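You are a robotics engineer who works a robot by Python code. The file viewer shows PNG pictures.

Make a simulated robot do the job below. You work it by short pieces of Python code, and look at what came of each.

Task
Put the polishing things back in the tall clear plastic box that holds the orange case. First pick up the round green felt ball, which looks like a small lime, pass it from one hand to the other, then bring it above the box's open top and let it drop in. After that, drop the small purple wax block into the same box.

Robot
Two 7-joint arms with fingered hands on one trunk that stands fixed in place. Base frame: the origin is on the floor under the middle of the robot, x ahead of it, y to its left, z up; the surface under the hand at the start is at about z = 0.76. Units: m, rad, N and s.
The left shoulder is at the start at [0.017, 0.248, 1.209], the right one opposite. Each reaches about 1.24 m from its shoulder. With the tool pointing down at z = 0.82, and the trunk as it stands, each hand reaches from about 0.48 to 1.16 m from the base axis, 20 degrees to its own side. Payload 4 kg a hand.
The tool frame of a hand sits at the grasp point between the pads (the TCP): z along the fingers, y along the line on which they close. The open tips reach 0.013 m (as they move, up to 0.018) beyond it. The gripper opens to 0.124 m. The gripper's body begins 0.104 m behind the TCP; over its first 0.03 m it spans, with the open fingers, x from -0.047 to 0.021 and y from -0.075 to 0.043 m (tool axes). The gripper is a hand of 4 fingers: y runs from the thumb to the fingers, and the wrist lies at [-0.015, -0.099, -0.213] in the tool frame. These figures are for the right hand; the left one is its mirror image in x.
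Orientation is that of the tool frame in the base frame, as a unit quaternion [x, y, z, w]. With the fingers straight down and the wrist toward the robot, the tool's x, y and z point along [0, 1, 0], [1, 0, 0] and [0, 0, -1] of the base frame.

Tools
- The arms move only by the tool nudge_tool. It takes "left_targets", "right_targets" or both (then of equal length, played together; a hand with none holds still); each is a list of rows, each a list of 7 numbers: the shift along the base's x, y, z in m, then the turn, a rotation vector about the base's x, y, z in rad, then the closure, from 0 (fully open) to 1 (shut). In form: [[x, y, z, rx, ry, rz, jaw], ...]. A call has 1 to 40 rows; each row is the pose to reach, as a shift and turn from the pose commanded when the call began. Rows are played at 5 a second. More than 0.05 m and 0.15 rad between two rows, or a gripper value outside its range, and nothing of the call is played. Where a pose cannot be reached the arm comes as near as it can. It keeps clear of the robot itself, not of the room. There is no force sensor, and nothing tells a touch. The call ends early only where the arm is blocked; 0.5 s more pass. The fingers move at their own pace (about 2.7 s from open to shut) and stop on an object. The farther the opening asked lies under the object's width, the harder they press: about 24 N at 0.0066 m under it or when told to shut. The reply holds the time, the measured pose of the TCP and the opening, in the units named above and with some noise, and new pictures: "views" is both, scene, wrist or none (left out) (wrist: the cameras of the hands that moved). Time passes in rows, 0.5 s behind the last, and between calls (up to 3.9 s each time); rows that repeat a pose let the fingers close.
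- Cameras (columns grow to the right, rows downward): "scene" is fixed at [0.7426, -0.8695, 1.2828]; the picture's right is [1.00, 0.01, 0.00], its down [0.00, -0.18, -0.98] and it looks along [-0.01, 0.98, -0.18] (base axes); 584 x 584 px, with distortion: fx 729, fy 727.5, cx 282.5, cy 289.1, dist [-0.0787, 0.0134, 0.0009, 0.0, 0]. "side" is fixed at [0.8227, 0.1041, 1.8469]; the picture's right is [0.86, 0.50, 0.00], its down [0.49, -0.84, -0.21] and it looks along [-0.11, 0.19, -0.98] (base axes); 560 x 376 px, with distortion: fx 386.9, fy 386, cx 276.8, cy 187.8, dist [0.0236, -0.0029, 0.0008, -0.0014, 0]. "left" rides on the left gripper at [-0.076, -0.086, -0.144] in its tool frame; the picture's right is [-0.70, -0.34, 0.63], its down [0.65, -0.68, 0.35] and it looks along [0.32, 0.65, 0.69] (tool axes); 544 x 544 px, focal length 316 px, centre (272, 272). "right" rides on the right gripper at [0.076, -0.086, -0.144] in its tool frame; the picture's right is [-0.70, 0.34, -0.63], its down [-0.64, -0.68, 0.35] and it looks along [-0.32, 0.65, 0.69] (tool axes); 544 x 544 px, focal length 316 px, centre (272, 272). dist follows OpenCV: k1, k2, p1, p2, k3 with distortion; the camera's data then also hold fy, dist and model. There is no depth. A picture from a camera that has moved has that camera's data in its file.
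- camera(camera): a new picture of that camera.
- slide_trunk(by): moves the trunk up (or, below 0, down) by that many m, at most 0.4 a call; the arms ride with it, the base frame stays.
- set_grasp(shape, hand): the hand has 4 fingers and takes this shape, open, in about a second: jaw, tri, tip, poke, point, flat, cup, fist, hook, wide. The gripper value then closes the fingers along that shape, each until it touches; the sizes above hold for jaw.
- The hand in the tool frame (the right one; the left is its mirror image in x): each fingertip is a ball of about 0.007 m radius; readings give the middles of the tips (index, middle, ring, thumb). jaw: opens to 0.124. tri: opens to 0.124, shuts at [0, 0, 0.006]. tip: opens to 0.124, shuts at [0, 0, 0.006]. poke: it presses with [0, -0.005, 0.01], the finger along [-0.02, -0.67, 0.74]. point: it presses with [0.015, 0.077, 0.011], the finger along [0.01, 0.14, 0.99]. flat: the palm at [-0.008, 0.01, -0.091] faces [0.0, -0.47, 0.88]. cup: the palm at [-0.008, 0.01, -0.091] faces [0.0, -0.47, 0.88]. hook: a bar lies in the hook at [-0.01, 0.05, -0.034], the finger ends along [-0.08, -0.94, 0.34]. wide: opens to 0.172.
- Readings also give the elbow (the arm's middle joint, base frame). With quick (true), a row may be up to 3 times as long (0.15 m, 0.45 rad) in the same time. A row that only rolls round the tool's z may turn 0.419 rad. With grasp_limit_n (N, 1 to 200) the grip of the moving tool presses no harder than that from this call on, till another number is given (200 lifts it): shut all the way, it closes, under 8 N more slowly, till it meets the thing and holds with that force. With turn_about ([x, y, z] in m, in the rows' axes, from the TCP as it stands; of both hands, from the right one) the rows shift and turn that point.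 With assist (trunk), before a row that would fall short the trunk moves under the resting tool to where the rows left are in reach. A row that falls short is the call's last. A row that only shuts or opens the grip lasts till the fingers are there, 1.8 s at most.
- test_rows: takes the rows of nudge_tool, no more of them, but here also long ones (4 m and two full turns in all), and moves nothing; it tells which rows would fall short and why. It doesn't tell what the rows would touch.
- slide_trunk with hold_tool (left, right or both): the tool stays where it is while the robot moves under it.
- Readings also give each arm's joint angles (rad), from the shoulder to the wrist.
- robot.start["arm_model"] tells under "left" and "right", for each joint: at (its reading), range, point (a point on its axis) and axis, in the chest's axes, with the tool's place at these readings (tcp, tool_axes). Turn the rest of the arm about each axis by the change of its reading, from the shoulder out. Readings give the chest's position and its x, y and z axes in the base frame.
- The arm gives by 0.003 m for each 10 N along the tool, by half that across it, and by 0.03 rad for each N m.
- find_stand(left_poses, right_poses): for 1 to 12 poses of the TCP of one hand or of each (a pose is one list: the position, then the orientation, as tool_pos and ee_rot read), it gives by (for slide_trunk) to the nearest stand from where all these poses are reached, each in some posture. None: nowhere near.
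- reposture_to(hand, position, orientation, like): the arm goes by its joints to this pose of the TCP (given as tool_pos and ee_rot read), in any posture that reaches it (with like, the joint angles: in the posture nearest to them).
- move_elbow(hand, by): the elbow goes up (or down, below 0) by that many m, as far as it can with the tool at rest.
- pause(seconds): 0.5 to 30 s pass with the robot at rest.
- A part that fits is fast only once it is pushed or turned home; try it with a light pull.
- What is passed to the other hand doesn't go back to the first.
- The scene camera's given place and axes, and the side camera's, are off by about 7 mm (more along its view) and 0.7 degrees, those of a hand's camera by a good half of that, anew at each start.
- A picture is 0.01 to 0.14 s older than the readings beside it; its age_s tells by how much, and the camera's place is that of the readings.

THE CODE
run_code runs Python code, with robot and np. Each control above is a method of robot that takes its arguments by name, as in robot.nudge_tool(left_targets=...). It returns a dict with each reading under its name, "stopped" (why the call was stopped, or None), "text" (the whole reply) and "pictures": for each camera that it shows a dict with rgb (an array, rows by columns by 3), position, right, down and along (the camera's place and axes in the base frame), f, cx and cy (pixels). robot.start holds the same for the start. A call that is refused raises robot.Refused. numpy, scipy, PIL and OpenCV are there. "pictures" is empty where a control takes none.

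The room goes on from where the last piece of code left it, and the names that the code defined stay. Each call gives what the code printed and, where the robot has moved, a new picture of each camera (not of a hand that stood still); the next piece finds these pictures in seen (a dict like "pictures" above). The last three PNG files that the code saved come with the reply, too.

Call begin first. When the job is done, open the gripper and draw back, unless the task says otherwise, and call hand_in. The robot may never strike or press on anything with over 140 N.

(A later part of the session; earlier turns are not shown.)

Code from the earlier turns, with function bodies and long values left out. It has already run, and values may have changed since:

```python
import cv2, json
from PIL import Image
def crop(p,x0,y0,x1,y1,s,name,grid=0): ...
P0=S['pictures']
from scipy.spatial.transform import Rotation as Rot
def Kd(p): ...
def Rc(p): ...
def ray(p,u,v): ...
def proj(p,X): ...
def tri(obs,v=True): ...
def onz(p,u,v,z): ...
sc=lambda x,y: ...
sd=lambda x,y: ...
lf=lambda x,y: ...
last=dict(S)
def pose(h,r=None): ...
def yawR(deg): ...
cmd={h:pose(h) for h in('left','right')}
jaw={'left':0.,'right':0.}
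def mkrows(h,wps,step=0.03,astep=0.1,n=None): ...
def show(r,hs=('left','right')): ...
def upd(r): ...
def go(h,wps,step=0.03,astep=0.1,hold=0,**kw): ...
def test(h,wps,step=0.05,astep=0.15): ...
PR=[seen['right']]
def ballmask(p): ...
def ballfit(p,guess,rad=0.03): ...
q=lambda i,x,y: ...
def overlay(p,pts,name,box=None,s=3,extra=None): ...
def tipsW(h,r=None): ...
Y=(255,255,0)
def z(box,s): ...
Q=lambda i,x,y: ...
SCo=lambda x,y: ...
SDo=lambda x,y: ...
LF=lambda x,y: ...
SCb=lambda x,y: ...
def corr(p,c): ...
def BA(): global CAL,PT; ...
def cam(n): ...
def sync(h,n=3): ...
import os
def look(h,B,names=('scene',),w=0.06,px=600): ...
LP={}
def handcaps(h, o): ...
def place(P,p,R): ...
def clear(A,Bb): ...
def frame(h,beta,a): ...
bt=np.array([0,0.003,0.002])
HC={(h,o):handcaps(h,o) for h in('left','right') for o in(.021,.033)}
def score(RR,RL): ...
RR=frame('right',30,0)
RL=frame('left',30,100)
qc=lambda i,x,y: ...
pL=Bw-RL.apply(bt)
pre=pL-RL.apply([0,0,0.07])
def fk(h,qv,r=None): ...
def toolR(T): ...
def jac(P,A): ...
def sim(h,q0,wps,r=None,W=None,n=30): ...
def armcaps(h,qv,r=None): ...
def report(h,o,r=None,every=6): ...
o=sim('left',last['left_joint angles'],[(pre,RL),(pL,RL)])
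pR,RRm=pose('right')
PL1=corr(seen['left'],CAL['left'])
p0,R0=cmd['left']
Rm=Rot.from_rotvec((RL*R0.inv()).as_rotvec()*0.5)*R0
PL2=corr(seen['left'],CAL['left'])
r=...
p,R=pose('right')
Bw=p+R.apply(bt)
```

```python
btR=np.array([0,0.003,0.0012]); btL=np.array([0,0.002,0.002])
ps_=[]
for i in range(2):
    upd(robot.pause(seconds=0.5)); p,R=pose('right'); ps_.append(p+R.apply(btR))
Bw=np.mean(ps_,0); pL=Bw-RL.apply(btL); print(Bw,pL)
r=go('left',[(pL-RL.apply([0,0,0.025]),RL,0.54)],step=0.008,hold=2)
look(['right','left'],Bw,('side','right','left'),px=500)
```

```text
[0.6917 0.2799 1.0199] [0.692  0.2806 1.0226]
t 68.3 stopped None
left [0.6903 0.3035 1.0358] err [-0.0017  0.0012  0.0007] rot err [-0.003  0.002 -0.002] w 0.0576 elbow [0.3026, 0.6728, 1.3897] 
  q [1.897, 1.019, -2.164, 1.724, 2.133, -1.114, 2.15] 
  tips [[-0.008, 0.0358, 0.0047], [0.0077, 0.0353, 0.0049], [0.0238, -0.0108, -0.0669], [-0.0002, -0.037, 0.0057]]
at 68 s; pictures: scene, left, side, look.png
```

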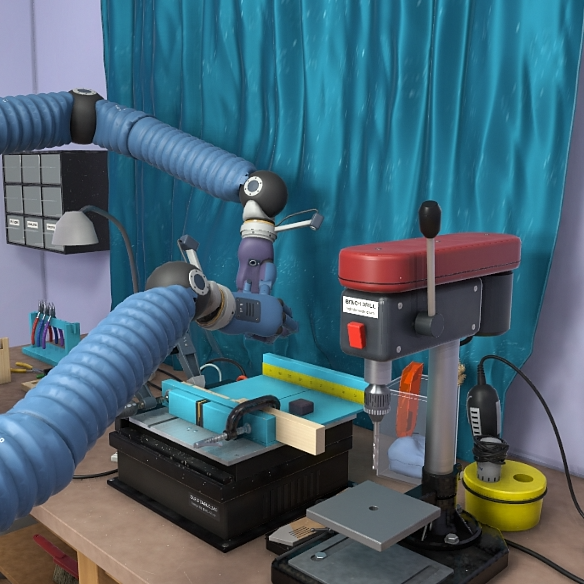

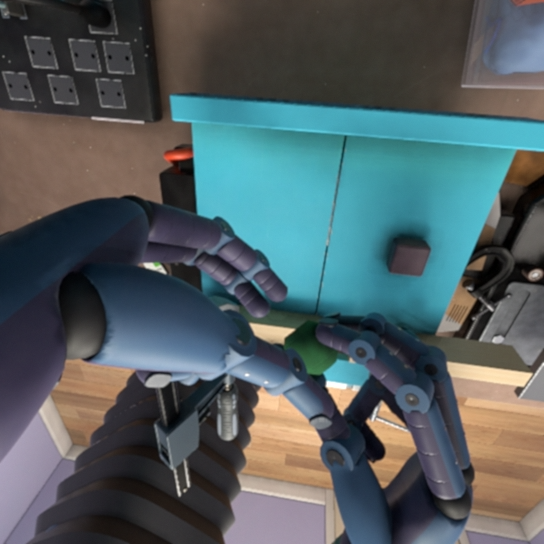

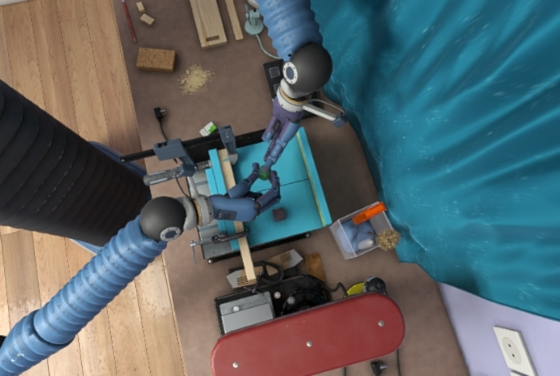

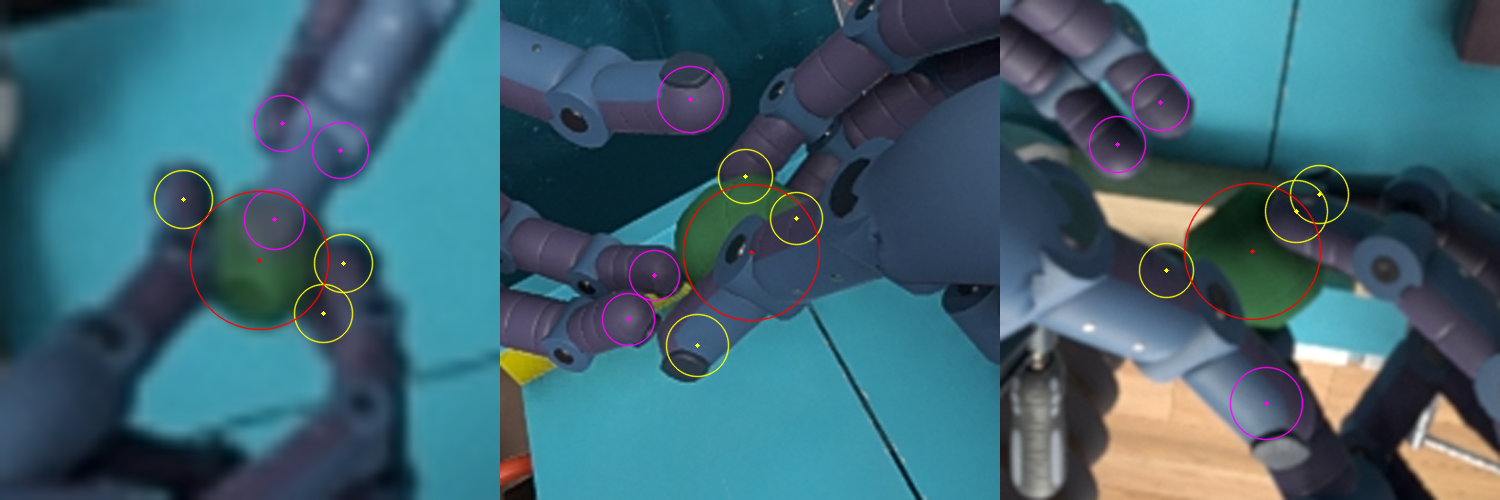

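```python
def settle(h,target,tol=0.0009,n=3):
    for i in range(n):
        e=np.array(target)-pose(h)[0]
        if np.linalg.norm(e)<tol*1.5: break
        r=go(h,[(cmd[h][0]+0.7*e,)],hold=1)
        if r['stopped']: break
r=go('left',[(pL+[0.0008,0,0],RL)],step=0.005,hold=2)
if not r['stopped']: settle('left',pL)
p,R=pose('right'); Bw=p+R.apply(btR); pl,Rl=pose('left'); print('ball in left',Rl.inv().apply(Bw-pl))
look(['right','left'],Bw,('side','right','left'),px=500)
```

```text
t 70.0 stopped None
left [0.6914 0.2803 1.0237] err [-0.0014 -0.0003  0.0011] rot err [-0.003  0.002 -0.002] w 0.0576 elbow [0.3089, 0.6664, 1.3865] 
  q [1.873, 0.991, -2.157, 1.733, 2.124, -1.082, 2.178] 
  tips [[-0.008, 0.0358, 0.0047], [0.0077, 0.0353, 0.0049], [0.0238, -0.0108, -0.0669], [-0.0002, -0.037, 0.0057]]
ball in left [-0.0007  0.003   0.0022]
at 70 s; pictures: scene, left, side, look.png
```

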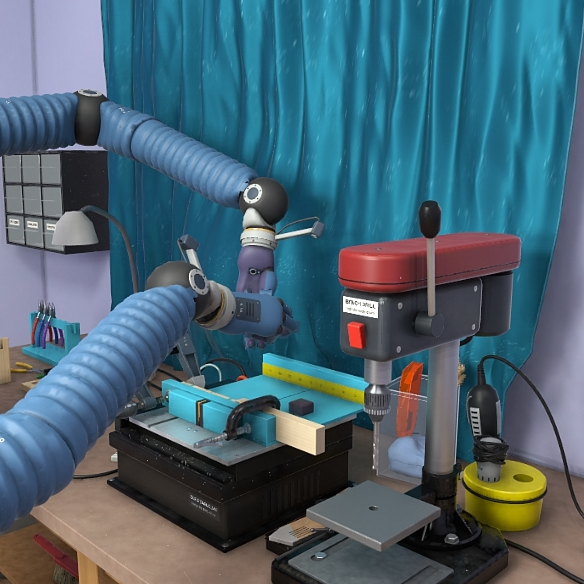

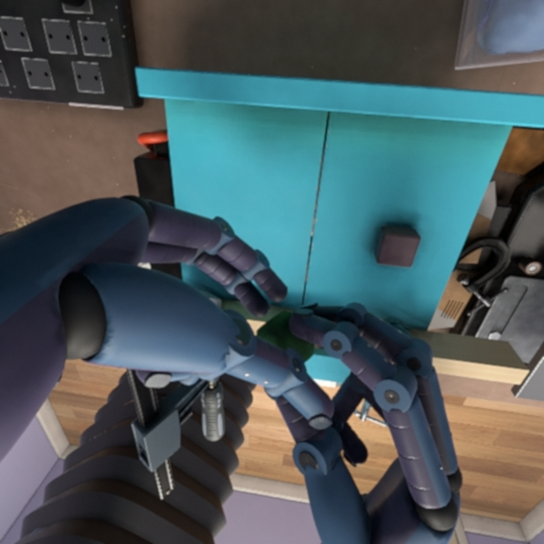

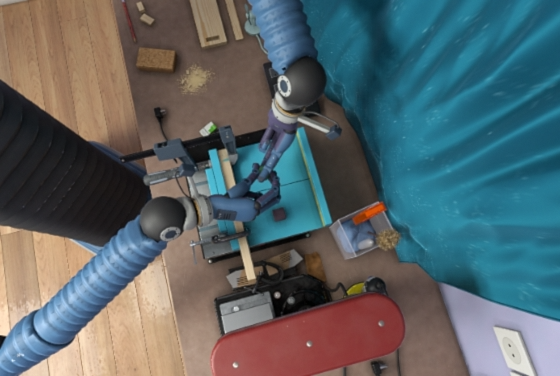

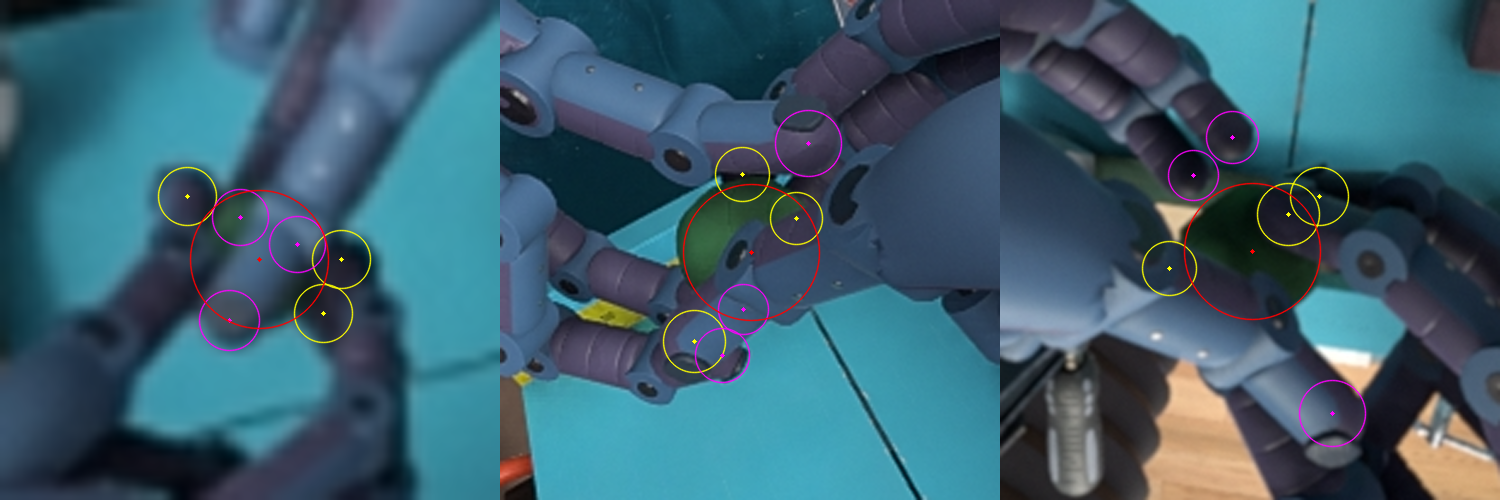

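```python
r=go('left',[(None,None,0.66)],hold=1,grasp_limit_n=8)
r=go('left',[(None,None,1.0)],hold=5)
upd(robot.pause(seconds=1.0)); show(last)
p,R=pose('right'); Bw=p+R.apply(btR); pl,Rl=pose('left'); print('ball in left',Rl.inv().apply(Bw-pl))
TLw=np.array(tipsW('left'))[[0,1,3]];TRw=np.array(tipsW('right'))[[0,1,3]]
print(np.linalg.norm(TLw-Bw,axis=1),np.linalg.norm(TRw-Bw,axis=1)); print(np.linalg.norm(TLw[:,None]-TRw[None],axis=2))
look(['right','left'],Bw,('side','right','left'),px=500)
```

```text
t 71.4 stopped None
left [0.6914 0.2803 1.0238] err [-0.0014 -0.0003  0.0012] rot err [-0.003  0.002 -0.002] w 0.0422 elbow [0.3089, 0.6664, 1.3865] 
  q [1.873, 0.991, -2.157, 1.733, 2.124, -1.082, 2.178] 
  tips [[-0.0081, 0.0284, 0.0055], [0.0088, 0.0281, 0.0054], [0.0238, -0.0108, -0.0669], [-0.0005, -0.0296, 0.0069]]
t 73.3 stopped None
left [0.6915 0.2803 1.0241] err [-0.0013 -0.0003  0.0015] rot err [-0.004  0.001 -0.004] w 0.0327 elbow [0.3089, 0.6664, 1.3865] 
  q [1.874, 0.991, -2.157, 1.733, 2.122, -1.082, 2.178] 
  tips [[-0.0079, 0.0236, 0.0049], [0.0091, 0.0237, 0.0046], [0.0236, -0.007, -0.079], [0.0016, -0.0218, 0.0085]]
t 74.3 stopped None
left [0.6915 0.2803 1.0241] err [-0.0013 -0.0003  0.0015] rot err [-0.004  0.001 -0.004] w 0.0327 elbow [0.3089, 0.6664, 1.3865] 
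  q [1.874, 0.991, -2.157, 1.733, 2.122, -1.082, 2.178] 
  tips [[-0.0079, 0.0236, 0.0049], [0.0091, 0.0237, 0.0046], [0.024, -0.0059, -0.0788], [0.0016, -0.0218, 0.0085]]
right [0.6885 0.2791 1.0201] err [-0.0001  0.0001  0.    ] rot err [-0.002  0.001  0.002] w 0.0289 elbow [0.4048, -0.3446, 0.9878] 
  q [0.855, 0.25, -1.103, 1.772, -2.728, 0.822, -1.398] 
  tips [[0.0101, 0.021, 0.005], [-0.0092, 0.0215, 0.0045], [-0.0236, -0.0062, -0.0792], [0.0002, -0.0204, 0.0077]]
ball in left [-0.0007  0.0039  0.0024]
[0.0212 0.0222 0.0265] [0.021  0.0209 0.0243]
[[0.0297 0.0202 0.0316]
 [0.0389 0.0335 0.017 ]
 [0.0332 0.037  0.0414]]
at 74 s; pictures: scene, left, side, look.png
```

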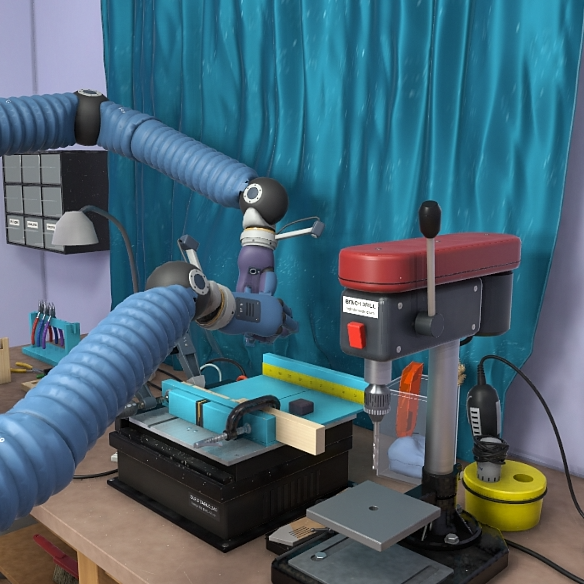

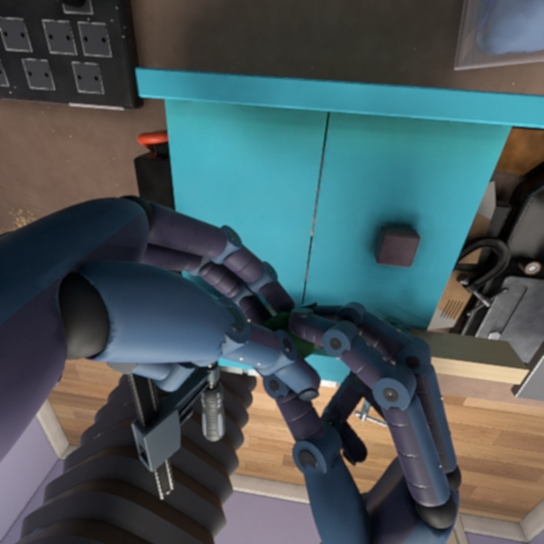

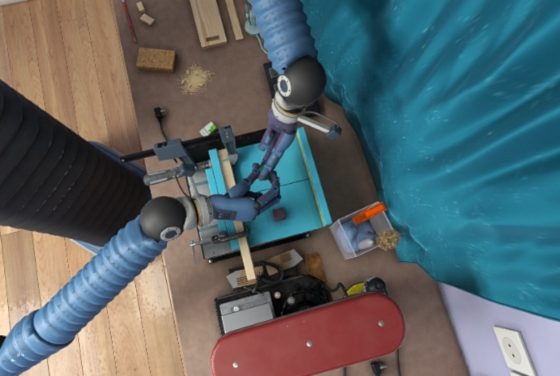

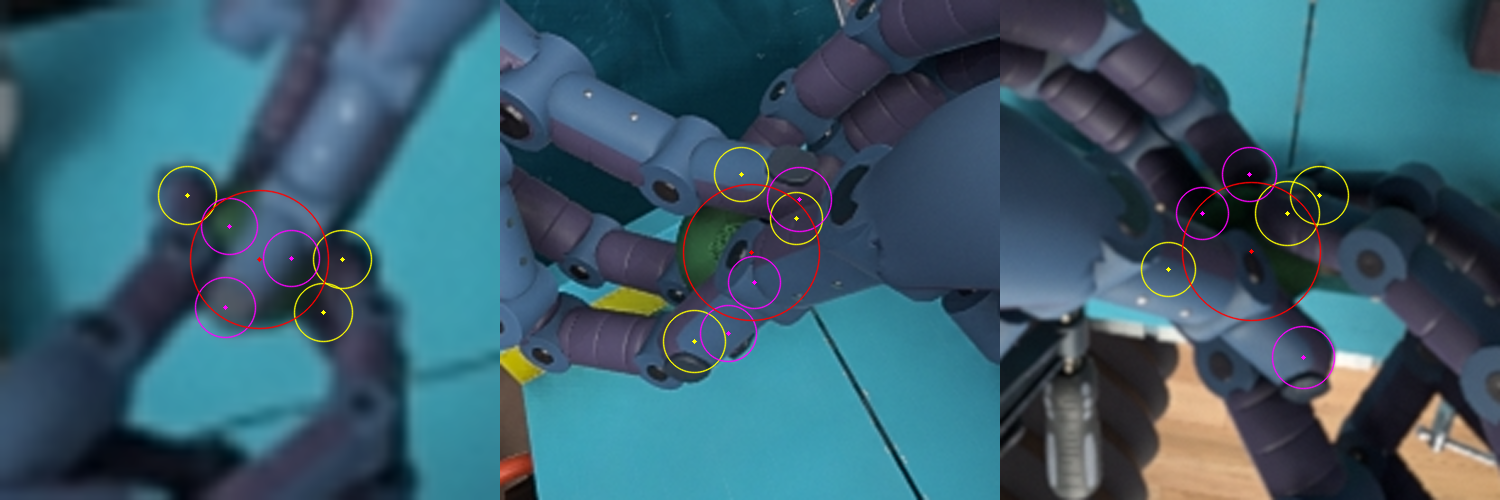

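```python
jaw['right']=0.8
r=go('right',[(None,None,0.78),(None,None,0.74),(None,None,0.70),(None,None,0.66)],hold=2); show(r,('left',))
r=go('right',[(None,None,0.56)],hold=3); show(r,('left',))
pl,Rl=pose('left')
look(['right','left'],pl+Rl.apply(btL),('side','right','left'),px=500)
```

```text
t 76.7 stopped None
right [0.6886 0.2788 1.0205] err [ 0.     -0.0002  0.0004] rot err [0.002 0.001 0.002] w 0.0427 elbow [0.4048, -0.3446, 0.9878] 
  q [0.855, 0.25, -1.103, 1.773, -2.73, 0.82, -1.398] 
  tips [[0.0089, 0.0273, 0.0047], [-0.0101, 0.0277, 0.005], [-0.0248, -0.0104, -0.0674], [-0.0002, -0.0292, 0.0072]]
t 76.7 stopped None
left [0.6914 0.2803 1.0238] err [-0.0014 -0.0003  0.0012] rot err [-0.003  0.002 -0.002] w 0.0295 elbow [0.3089, 0.6664, 1.3865] 
  q [1.873, 0.991, -2.157, 1.733, 2.124, -1.082, 2.178] 
  tips [[-0.0087, 0.0231, 0.0045], [0.0092, 0.0226, 0.0046], [0.024, -0.0059, -0.0788], [-0.0005, -0.0208, 0.007]]
t 78.0 stopped None
right [0.6886 0.2789 1.0205] err [ 0.     -0.0001  0.0004] rot err [0.002 0.001 0.002] w 0.0535 elbow [0.4048, -0.3446, 0.9878] 
  q [0.855, 0.25, -1.103, 1.773, -2.73, 0.82, -1.398] 
  tips [[0.009, 0.034, 0.0054], [-0.0086, 0.0346, 0.0049], [-0.0248, -0.0104, -0.0674], [0.0002, -0.0336, 0.0064]]
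t 78.0 stopped None
left [0.6914 0.2803 1.0238] err [-0.0014 -0.0003  0.0012] rot err [-0.003  0.002 -0.002] w 0.0293 elbow [0.3089, 0.6664, 1.3865] 
  q [1.873, 0.991, -2.157, 1.733, 2.124, -1.082, 2.178] 
  tips [[-0.0087, 0.0231, 0.0045], [0.0092, 0.0226, 0.0046], [0.024, -0.0059, -0.0788], [-0.0005, -0.0208, 0.007]]
at 78 s; pictures: scene, right, left, side, look.png
```

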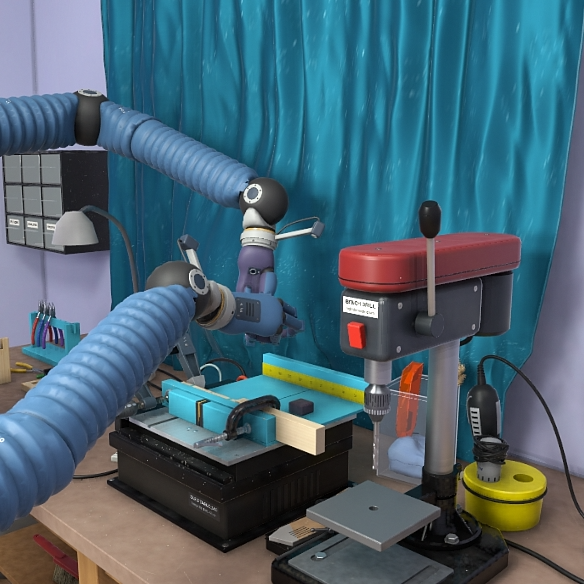

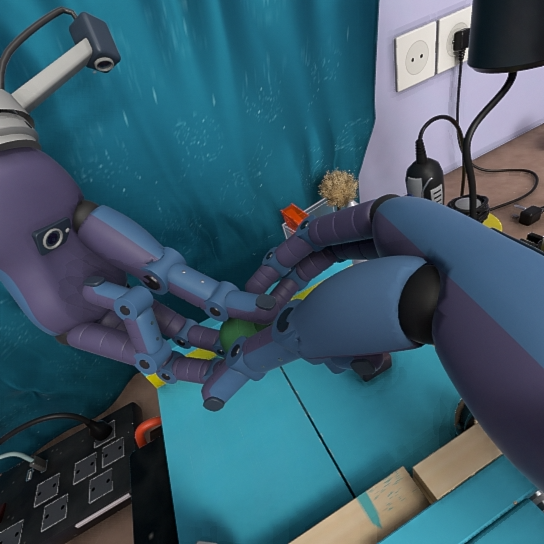

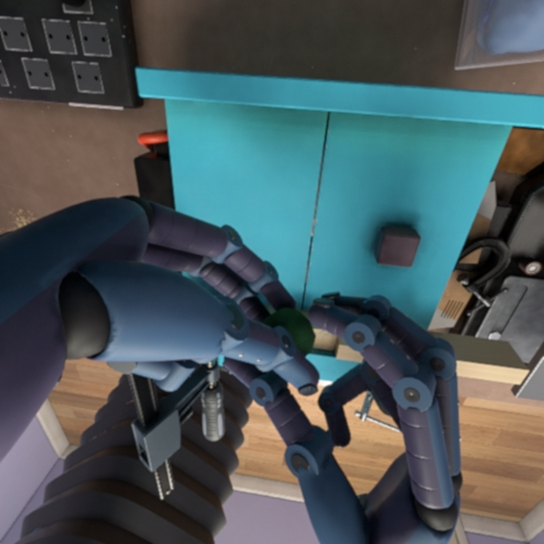

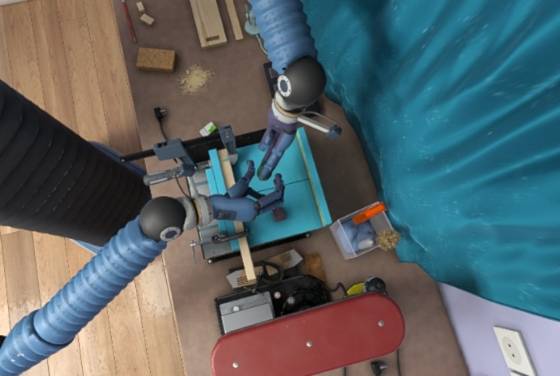

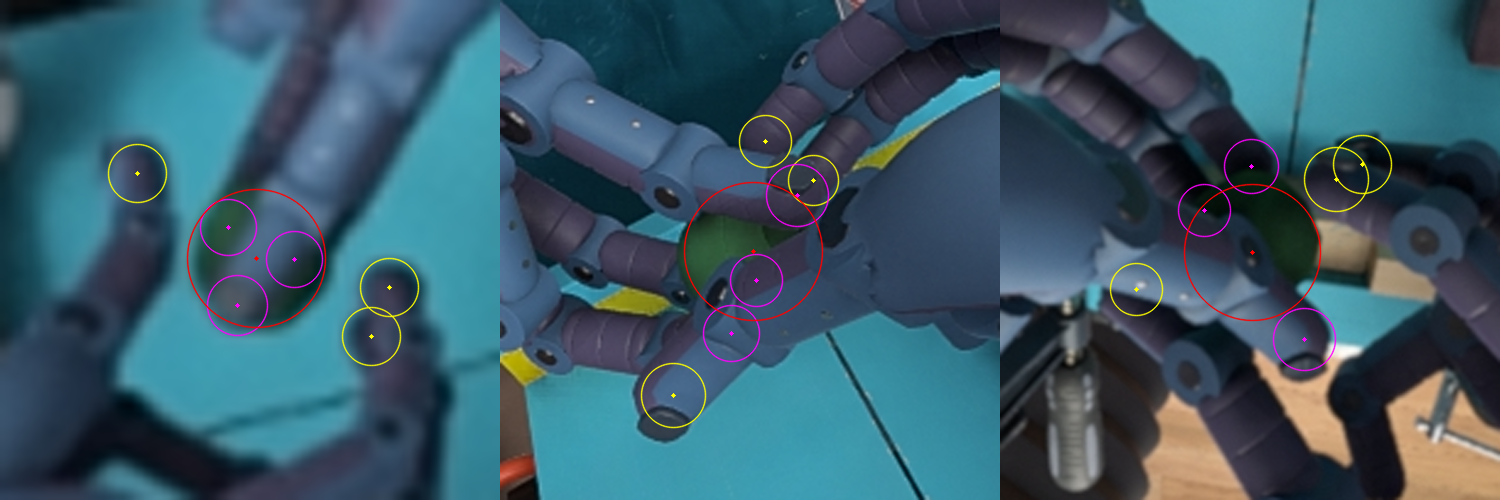

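```python
c=cmd['right'][0]
r=go('right',[(c-RR.apply([0,0,0.04]),)],step=0.008)
print(last['left_grip_width'])
r=go('right',[(c-RR.apply([0,0,0.09]),),([0.60,0.10,1.13],)],step=0.02,hold=1)
show(r,('left',))
pl,Rl=pose('left')
look(['left'],pl+Rl.apply(btL),('scene','right','left'),px=500)
```

```text
t 79.6 stopped None
right [0.6887 0.2446 1.0399] err [ 0.0001  0.0002 -0.0002] rot err [0.002 0.001 0.002] w 0.0537 elbow [0.4093, -0.3772, 0.9987] 
  q [0.873, 0.312, -1.087, 1.829, -2.677, 0.834, -1.405] 
  tips [[0.009, 0.034, 0.0054], [-0.0086, 0.0346, 0.0049], [-0.0248, -0.0104, -0.0674], [0.0002, -0.0336, 0.0064]]
0.0272
t 82.4 stopped None
right [0.5998 0.0999 1.1303] err [-0.0002 -0.0001  0.0003] rot err [0.002 0.001 0.002] w 0.0537 elbow [0.367, -0.5188, 1.042] 
  q [0.88, 0.606, -0.984, 2.21, -2.525, 0.96, -1.351] 
  tips [[0.009, 0.034, 0.0054], [-0.0086, 0.0346, 0.0049], [-0.0248, -0.0104, -0.0674], [0.0002, -0.0336, 0.0064]]
t 82.4 stopped None
left [0.6915 0.2813 1.0231] err [-0.0013  0.0007  0.0005] rot err [-0.003  0.002 -0.002] w 0.0293 elbow [0.3125, 0.6655, 1.3855] 
  q [1.869, 0.991, -2.155, 1.73, 2.124, -1.082, 2.173] 
  tips [[-0.0087, 0.0231, 0.0045], [0.0089, 0.0224, 0.0044], [0.024, -0.0059, -0.0788], [-0.0004, -0.0186, 0.0076]]
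at 82 s; pictures: scene, right, side, look.png
```

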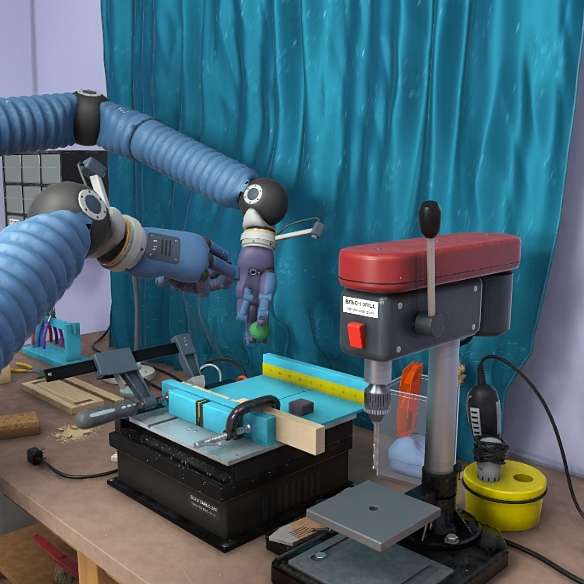

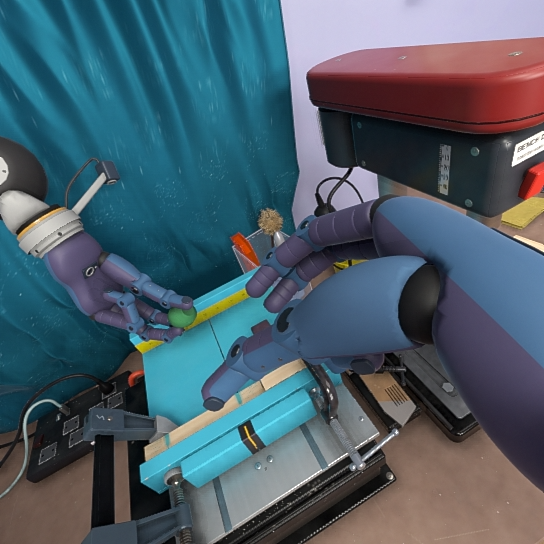

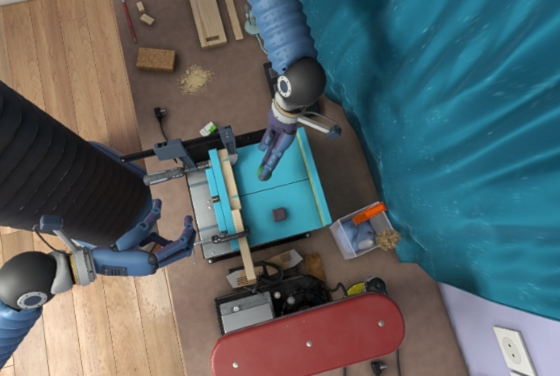

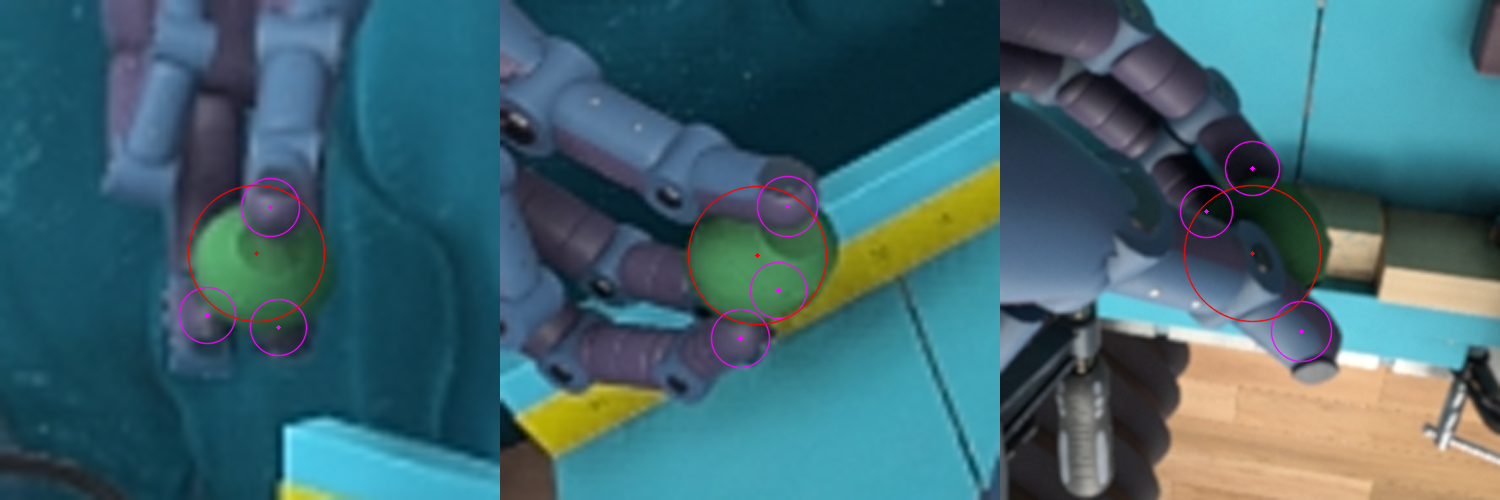

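```python
a=LP['left']; upd(robot.pause(seconds=1.5)); b=cam('left'); print(last['left_grip_width'],last['left_fingertips'])
for p in (a,b):
    m=ballmask(p)[300:370,260:330]; ys,xs=np.nonzero(m); print(m.sum(),xs.mean(),ys.mean(),xs.max())
crop(PL2,330,0,490,175,5,'a.png')
crop(PL1,285,120,415,255,6,'b.png')
PR0=corr(PR[0],CAL['right'])
crop(PR0,170,115,285,245,6,'c.png')
```

```text
0.0293 [[-0.0087, 0.0231, 0.0045], [0.0089, 0.0224, 0.0044], [0.024, -0.0059, -0.0788], [0.0016, -0.0188, 0.0074]]
994 37.9738430583501 27.17102615694165 54
1014 37.27613412228797 28.09467455621302 54
at 84 s; pictures: scene, side, a.png, b.png, c.png
```

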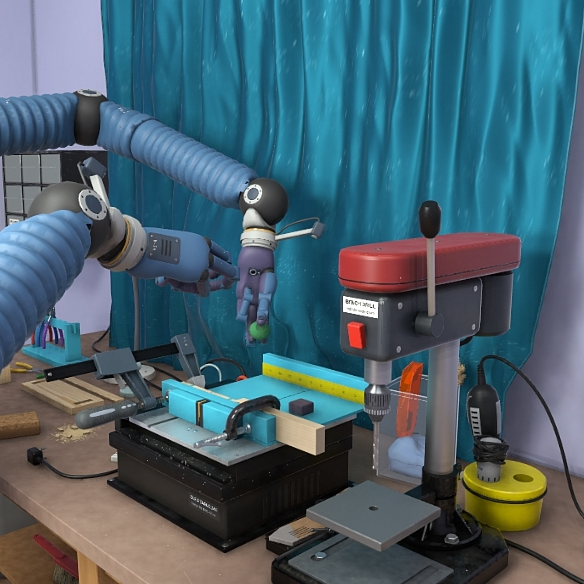

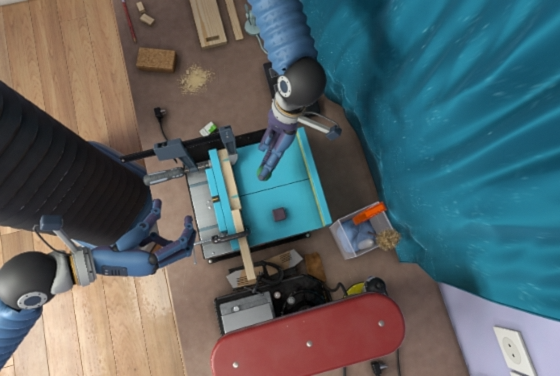

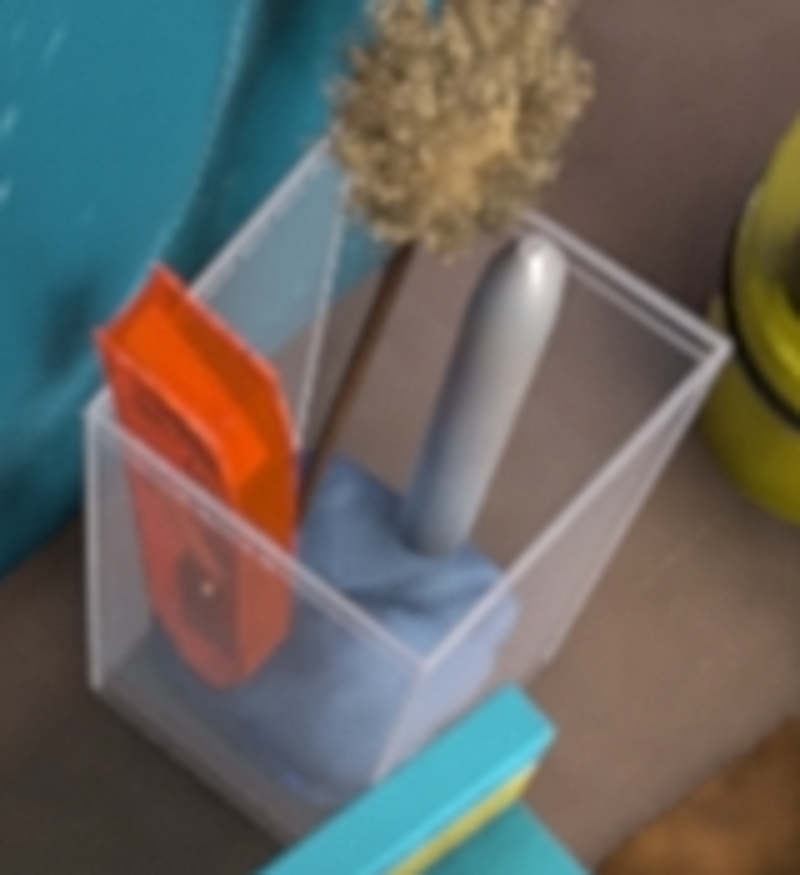

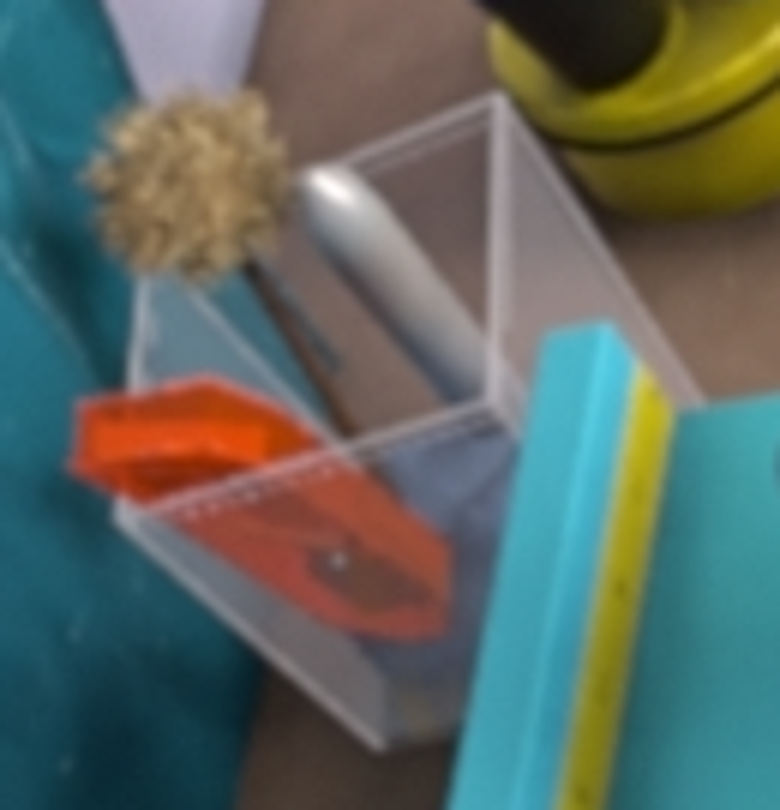

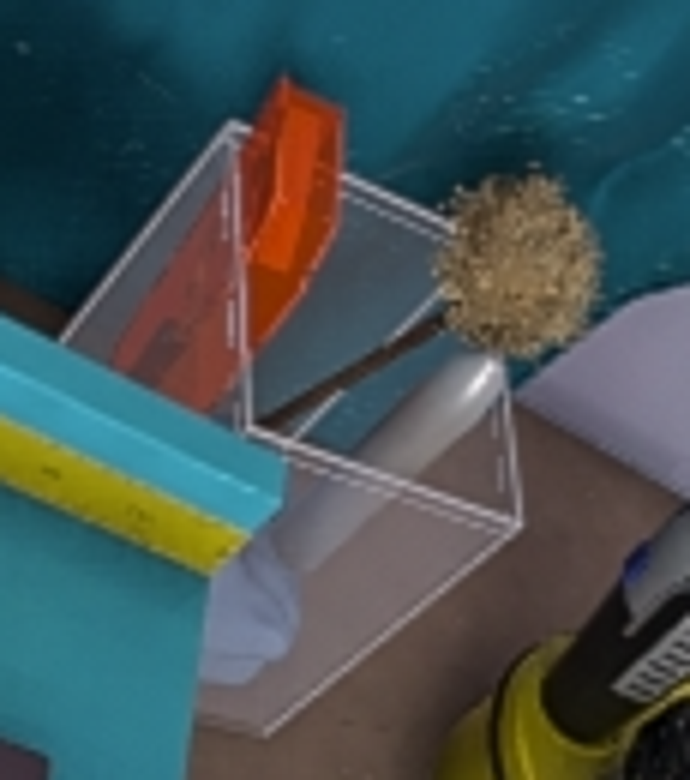

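```python
za=z((330,0),5);zb=z((285,120),6);zc=z((170,115),6)
SDc=corr(P0['side'],CAL['side']); sdc=lambda x,y:(SDc,*sd(x,y)[1:])
A_=lambda x,y:(PL2,*za(x,y));B_=lambda x,y:(PL1,*zb(x,y));C_=lambda x,y:(PR0,*zc(x,y))
BX={}
BX['A']=tri([A_(90,410),B_(120,513),C_(234,125),sdc(797,407)])
BX['B']=tri([A_(424,672),B_(492,406),C_(247,430),sdc(635,480)])
BX['C']=tri([A_(727,348),B_(500,95),C_(519,522),sdc(703,628)])
BX['D']=BX['A']+BX['C']-BX['B']
BX['brush']=tri([A_(462,115),B_(187,185),C_(518,262),sdc(833,557)])
BX['silver top']=tri([A_(533,262),B_(328,192),C_(480,377),sdc(762,571)])
BX['silver bot']=tri([A_(437,540),C_(303,552)])
BX['or1']=tri([A_(100,335),B_(72,468),C_(285,77)])
BX['or2']=tri([A_(163,268),B_(80,402),C_(343,108)])
BX['or3']=tri([A_(272,378),B_(207,378),C_(340,225)])
BX['or4']=tri([A_(265,450),B_(268,425),C_(290,265)])
BX['stick']=tri([A_(310,490),C_(262,425)])
BX['fenceR']=tri([A_(513,688),B_(542,335),C_(283,460)])
u=BX['A']-BX['B'];v=BX['C']-BX['B'];print(np.linalg.norm(u),np.linalg.norm(v),u@v); u/=np.linalg.norm(u);v/=np.linalg.norm(v)
for k,X in BX.items(): print(k,X,'u %.3f v %.3f'%((X-BX['B'])@u,(X-BX['B'])@v))
```

```text
[0.9563 0.3795 0.9158] [array([ 0.5, -1.8]), array([1.5, 1.2]), array([ 0.2, -1.4]), array([-0.3,  0.3])]
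[0.8915 0.2907 0.9151] [array([-0.4, -1.8]), array([2.1, 0.3]), array([ 0., -1.]), array([-0.2,  0.1])]
[0.9685 0.2347 0.9171] [array([-0. , -0.8]), array([2.1, 0.3]), array([ 0.7, -0.3]), array([ 0.5, -0.6])]
[1.0111 0.3049 0.9378] [array([-1.9, -1.3]), array([ 2.1, -0.1]), array([ 0.8, -0.3]), array([-0.2, -0.2])]
[0.9833 0.2805 0.9233] [array([-0.2,  1.2]), array([ 1.9, -0. ]), array([ 0.7, -1. ]), array([ 0.7, -0.2])]
[0.9798 0.2782 0.8134] [array([ 1.4, -1.2]), array([-1.1, -0.3])]
[0.9604 0.3782 0.9377] [array([-0. , -1.3]), array([1.6, 0.3]), array([-0., -1.])]
[0.9759 0.3655 0.9386] [array([-0.1, -1.2]), array([1.8, 0.6]), array([ 0.4, -1.1])]
[0.9558 0.3359 0.9294] [array([ 0.5, -2.1]), array([2.2, 0.5]), array([-0.3, -1.4])]
[0.9475 0.3344 0.9113] [array([ 0.6, -0.8]), array([0.7, 0.6]), array([ 0. , -0.6])]
[0.9854 0.3194 0.8266] [array([ 0.1, -0. ]), array([-0.1, -0. ])]
[0.8788 0.2735 0.9344] [array([-0.6, -1.3]), array([2.8, 0.3]), array([ 0.5, -1.3])]
0.10989778846963763 0.09520623414274453 1.780113841864293e-05
A [0.9563 0.3795 0.9158] u 0.110 v 0.000
B [0.8915 0.2907 0.9151] u 0.000 v 0.000
C [0.9685 0.2347 0.9171] u 0.000 v 0.095
D [1.0333 0.3235 0.9178] u 0.110 v 0.095
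brush [1.0111 0.3049 0.9378] u 0.082 v 0.089
silver top [0.9833 0.2805 0.9233] u 0.046 v 0.080
silver bot [0.9798 0.2782 0.8134] u 0.041 v 0.077
or1 [0.9604 0.3782 0.9377] u 0.111 v 0.005
or2 [0.9759 0.3655 0.9386] u 0.110 v 0.025
or3 [0.9558 0.3359 0.9294] u 0.074 v 0.026
or4 [0.9475 0.3344 0.9113] u 0.068 v 0.019
stick [0.9854 0.3194 0.8266] u 0.078 v 0.057
fenceR [0.8788 0.2735 0.9344] u -0.021 v 0.000
at 84 s; pictures: none, as the robot has not moved
```

```python
DP=BX['B']+0.032*u+0.044*v; print(DP)
RD=yawR(-25)
# drill head as spheres
d0=np.array([0.838,-0.047]);dd=np.array([0.085,0.083]);dd/=np.linalg.norm(dd)
for uv in [(400,300),(404,330),(370,293),(385,355)]: print('drill rear',onz(SDc,*uv,1.18))
DR=np.array([[*(d0+dd*t),zv,0.06] for t in np.linspace(0,0.25,11) for zv in(1.08,1.14)])
o=sim('left',last['left_joint angles'],[([0.74,0.28,1.03],RD),([DP[0],DP[1],1.0],RD),([DP[0],DP[1],0.97],RD)])
report('left',o,None,10)
print([round(clear(place(HC['left',.033],armcaps('left',qv)[1][7],armcaps('left',qv)[2]),DR),3) for qv in o[::10]])
pR,RRm=pose('right')
print([round(clear(place(HC['left',.033],armcaps('left',qv)[1][7],armcaps('left',qv)[2]),place(HC['right',.033],pR,RRm)),3) for qv in o[::5]])
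r=test('left',[([0.74,0.28,1.03],RD),([DP[0],DP[1],1.0],RD),([DP[0],DP[1],0.97],RD)])
```

```text
[0.946  0.2907 0.9162]
drill rear [1.0237 0.1708 1.18  ]
drill rear [1.0498 0.1317 1.18  ]
drill rear [0.9757 0.1558 1.18  ]
drill rear [1.0399 0.0822 1.18  ]
[ 1.87  0.99 -2.15  1.73  2.12 -1.08  2.17] elb [0.31 0.67 1.38] tcp [0.689 0.278 1.027] lamp 0.108 curt 0.121 zmin 1.170
[ 1.89  0.92 -2.14  1.72  1.83 -1.06  1.66] elb [0.34 0.64 1.4 ] tcp [0.706 0.279 1.028] lamp 0.136 curt 0.141 zmin 1.195
[ 1.91  0.91 -2.14  1.79  1.53 -0.91  1.18] elb [0.34 0.64 1.41] tcp [0.723 0.279 1.029] lamp 0.147 curt 0.149 zmin 1.204
[ 1.92  0.94 -2.16  1.87  1.28 -0.66  0.66] elb [0.33 0.65 1.4 ] tcp [0.74 0.28 1.03] lamp 0.139 curt 0.184 zmin 1.193
[ 1.86  0.85 -2.14  1.68  1.41 -0.61  0.51] elb [0.37 0.62 1.4 ] tcp [0.809 0.284 1.02 ] lamp 0.145 curt 0.133 zmin 1.183
[ 1.79  0.76 -2.1   1.47  1.57 -0.6   0.33] elb [0.41 0.58 1.38] tcp [0.877 0.287 1.01 ] lamp 0.142 curt 0.082 zmin 1.173
[ 1.7   0.65 -2.02  1.22  1.73 -0.62  0.11] elb [0.44 0.54 1.35] tcp [0.946 0.291 1.   ] lamp 0.145 curt 0.031 zmin 1.163
[ 1.69  0.65 -2.02  1.22  1.73 -0.61  0.11] elb [0.44 0.54 1.35] tcp [0.946 0.291 0.99 ] lamp 0.143 curt 0.031 zmin 1.153
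[ 1.68  0.65 -2.02  1.21  1.73 -0.6   0.11] elb [0.45 0.54 1.34] tcp [0.946 0.291 0.98 ] lamp 0.140 curt 0.031 zmin 1.143
[ 1.67  0.65 -2.03  1.21  1.72 -0.59  0.11] elb [0.45 0.53 1.34] tcp [0.946 0.291 0.97 ] lamp 0.138 curt 0.031 zmin 1.133
[ 1.67  0.65 -2.03  1.21  1.72 -0.59  0.11] elb [0.45 0.53 1.34] tcp [0.946 0.291 0.97 ] lamp 0.138 curt 0.031 zmin 1.133
[np.float64(0.248), np.float64(0.203), np.float64(0.211), np.float64(0.175), np.float64(0.13), np.float64(0.092), np.float64(0.071), np.float64(0.071), np.float64(0.071), np.float64(0.071)]
[np.float64(0.166), np.float64(0.164), np.float64(0.167), np.float64(0.157), np.float64(0.124), np.float64(0.104), np.float64(0.107), np.float64(0.111), np.float64(0.122), np.float64(0.14), np.float64(0.162), np.float64(0.188), np.float64(0.214), np.float64(0.214), np.float64(0.215), np.float64(0.215), np.float64(0.215), np.float64(0.215), np.float64(0.215)]
22 every row is in reach
left fingertips at the last pose, as now bent (base frame): [[0.962, 0.273, 0.965], [0.969, 0.29, 0.965], [0.95, 0.315, 1.05], [0.928, 0.3, 0.963]]
at 84 s; pictures: scene, side
```

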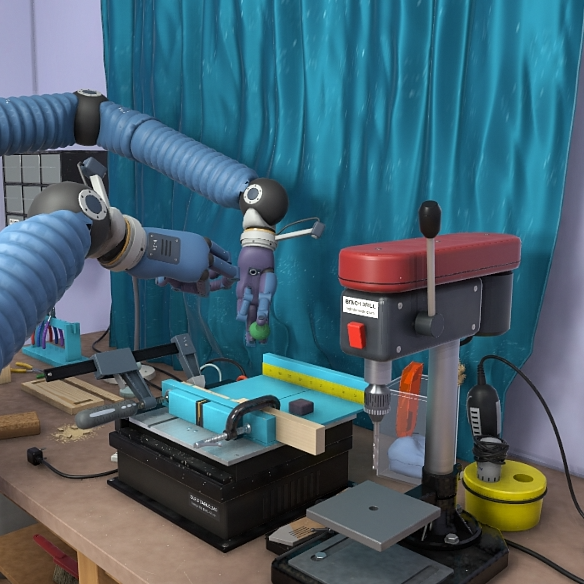

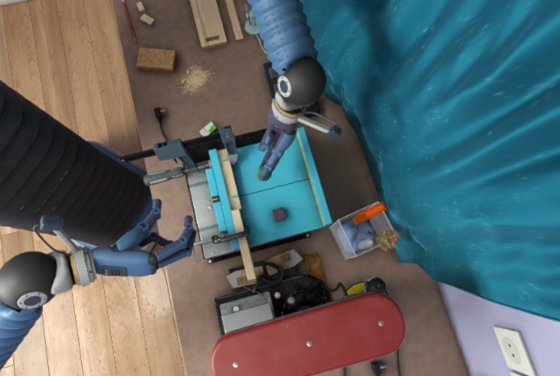

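```python
r=go('left',[([0.74,0.29,1.02],RD)],step=0.015,astep=0.07,hold=1)
report('left',np.array([last['left_joint angles']]))
pl,Rl=pose('left')
look(['left'],pl+Rl.apply([0,0.002,0.004]),('scene','right','left'),px=500)
```

```text
t 91.2 stopped None
left [0.7391 0.2896 1.0212] err [-0.0009 -0.0004  0.0012] rot err [ 0.006 -0.001  0.003] w 0.0287 elbow [0.3205, 0.6585, 1.4005] 
  q [1.915, 0.958, -2.161, 1.876, 1.258, -0.663, 0.663] 
  tips [[-0.0087, 0.0231, 0.0045], [0.009, 0.0235, 0.0047], [0.024, -0.0059, -0.0788], [-0.0003, -0.0207, 0.0079]]
[ 1.92  0.96 -2.16  1.88  1.26 -0.66  0.66] elb [0.32 0.66 1.4 ] tcp [0.737 0.289 1.026] lamp 0.134 curt 0.181 zmin 1.189
[ 1.92  0.96 -2.16  1.88  1.26 -0.66  0.66] elb [0.32 0.66 1.4 ] tcp [0.737 0.289 1.026] lamp 0.134 curt 0.181 zmin 1.189
at 91 s; pictures: scene, left, side, look.png
```

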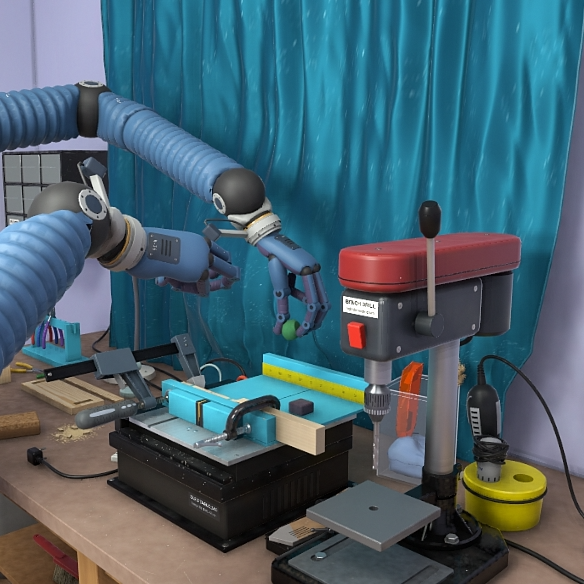

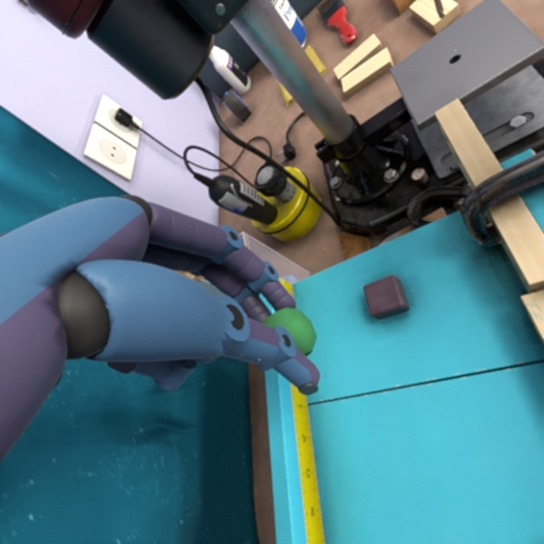

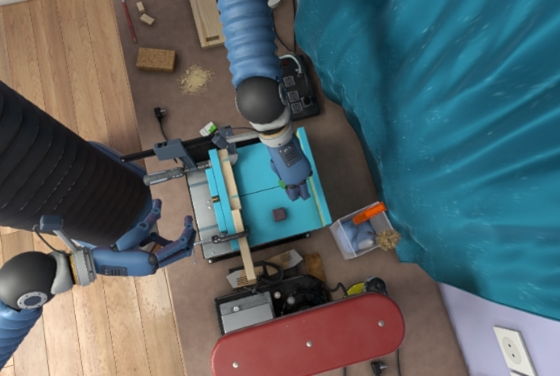

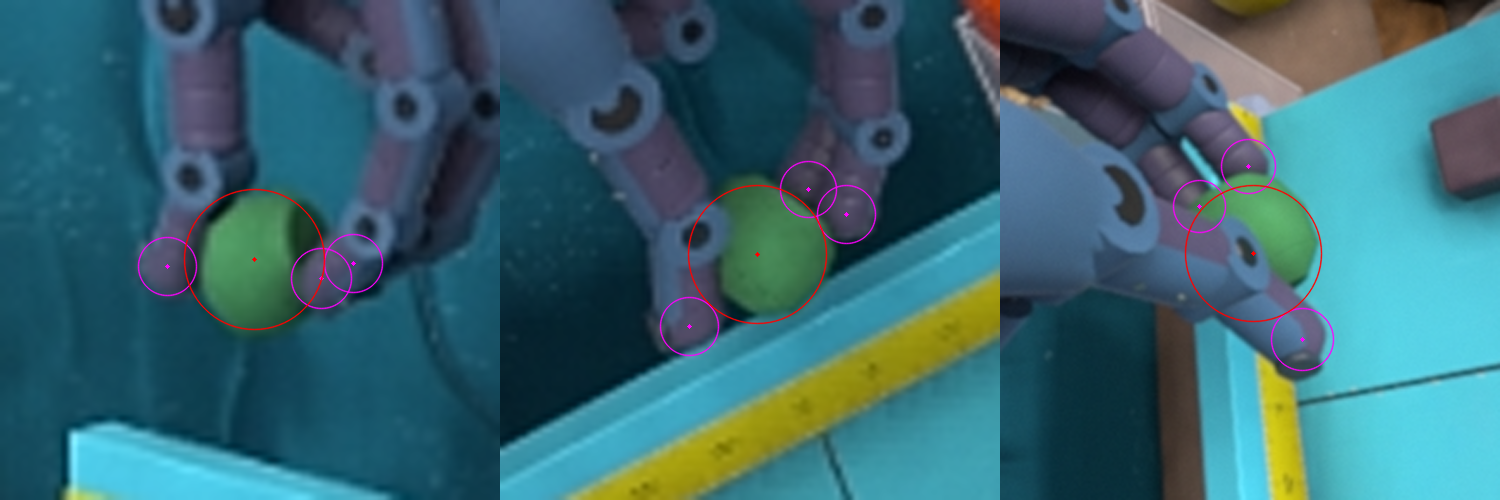

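```python
PLb=[LP['left']]
bl=np.array([0,0.004,0.004])
tgt=np.r_[DP[:2],0.995]-RD.apply(bl)
r=go('left',[(tgt,RD)],step=0.018,hold=1)
report('left',np.array([last['left_joint angles']]))
def boxlook(extra=()):
    pl,Rl=pose('left'); Bw=pl+Rl.apply(bl); ims=[]
    for n in('scene','side','right','left'):
        p=cam(n); LP[n]=p; C=np.array([0.955,0.30,0.93]); uv=proj(p,C)[0]; d=(C-p['position'])@p['along']; k=min(int(p['f']*0.13/d),185)
        H_,W=p['rgb'].shape[:2]; x0=int(np.clip(uv[0]-k,0,W-2*k)); y0=int(np.clip(uv[1]-k,0,H_-2*k))
        pts_=[(BX[c],0.002,Y) for c in'ABCD']+[(np.r_[Bw[:2],0.916],0.0165,(255,0,0))]+list(extra)
        overlay(p,pts_,'t.png',(x0,y0,x0+2*k,y0+2*k),520/(2*k)); ims.append(cv2.resize(np.array(Image.open('t.png')),(520,520)))
    os.remove('t.png'); Image.fromarray(np.vstack([np.hstack(ims[:2]),np.hstack(ims[2:])])).save('look.png')
boxlook()
```

```text
t 94.3 stopped None
left [0.9405 0.2925 0.9989] err [-0.0018  0.0001 -0.0001] rot err [0.004 0.    0.003] w 0.0283 elbow [0.4356, 0.5444, 1.3604] 
  q [1.724, 0.67, -2.039, 1.262, 1.698, -0.616, 0.162] 
  tips [[-0.0087, 0.0231, 0.0045], [0.009, 0.0235, 0.0047], [0.024, -0.0059, -0.0788], [-0.0003, -0.0207, 0.0079]]
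[ 1.72  0.67 -2.04  1.26  1.7  -0.62  0.16] elb [0.44 0.54 1.36] tcp [0.937 0.291 1.004] lamp 0.147 curt 0.037 zmin 1.167
[ 1.72  0.67 -2.04  1.26  1.7  -0.62  0.16] elb [0.44 0.54 1.36] tcp [0.937 0.291 1.004] lamp 0.147 curt 0.037 zmin 1.167
at 94 s; pictures: scene, left, side, look.png
```

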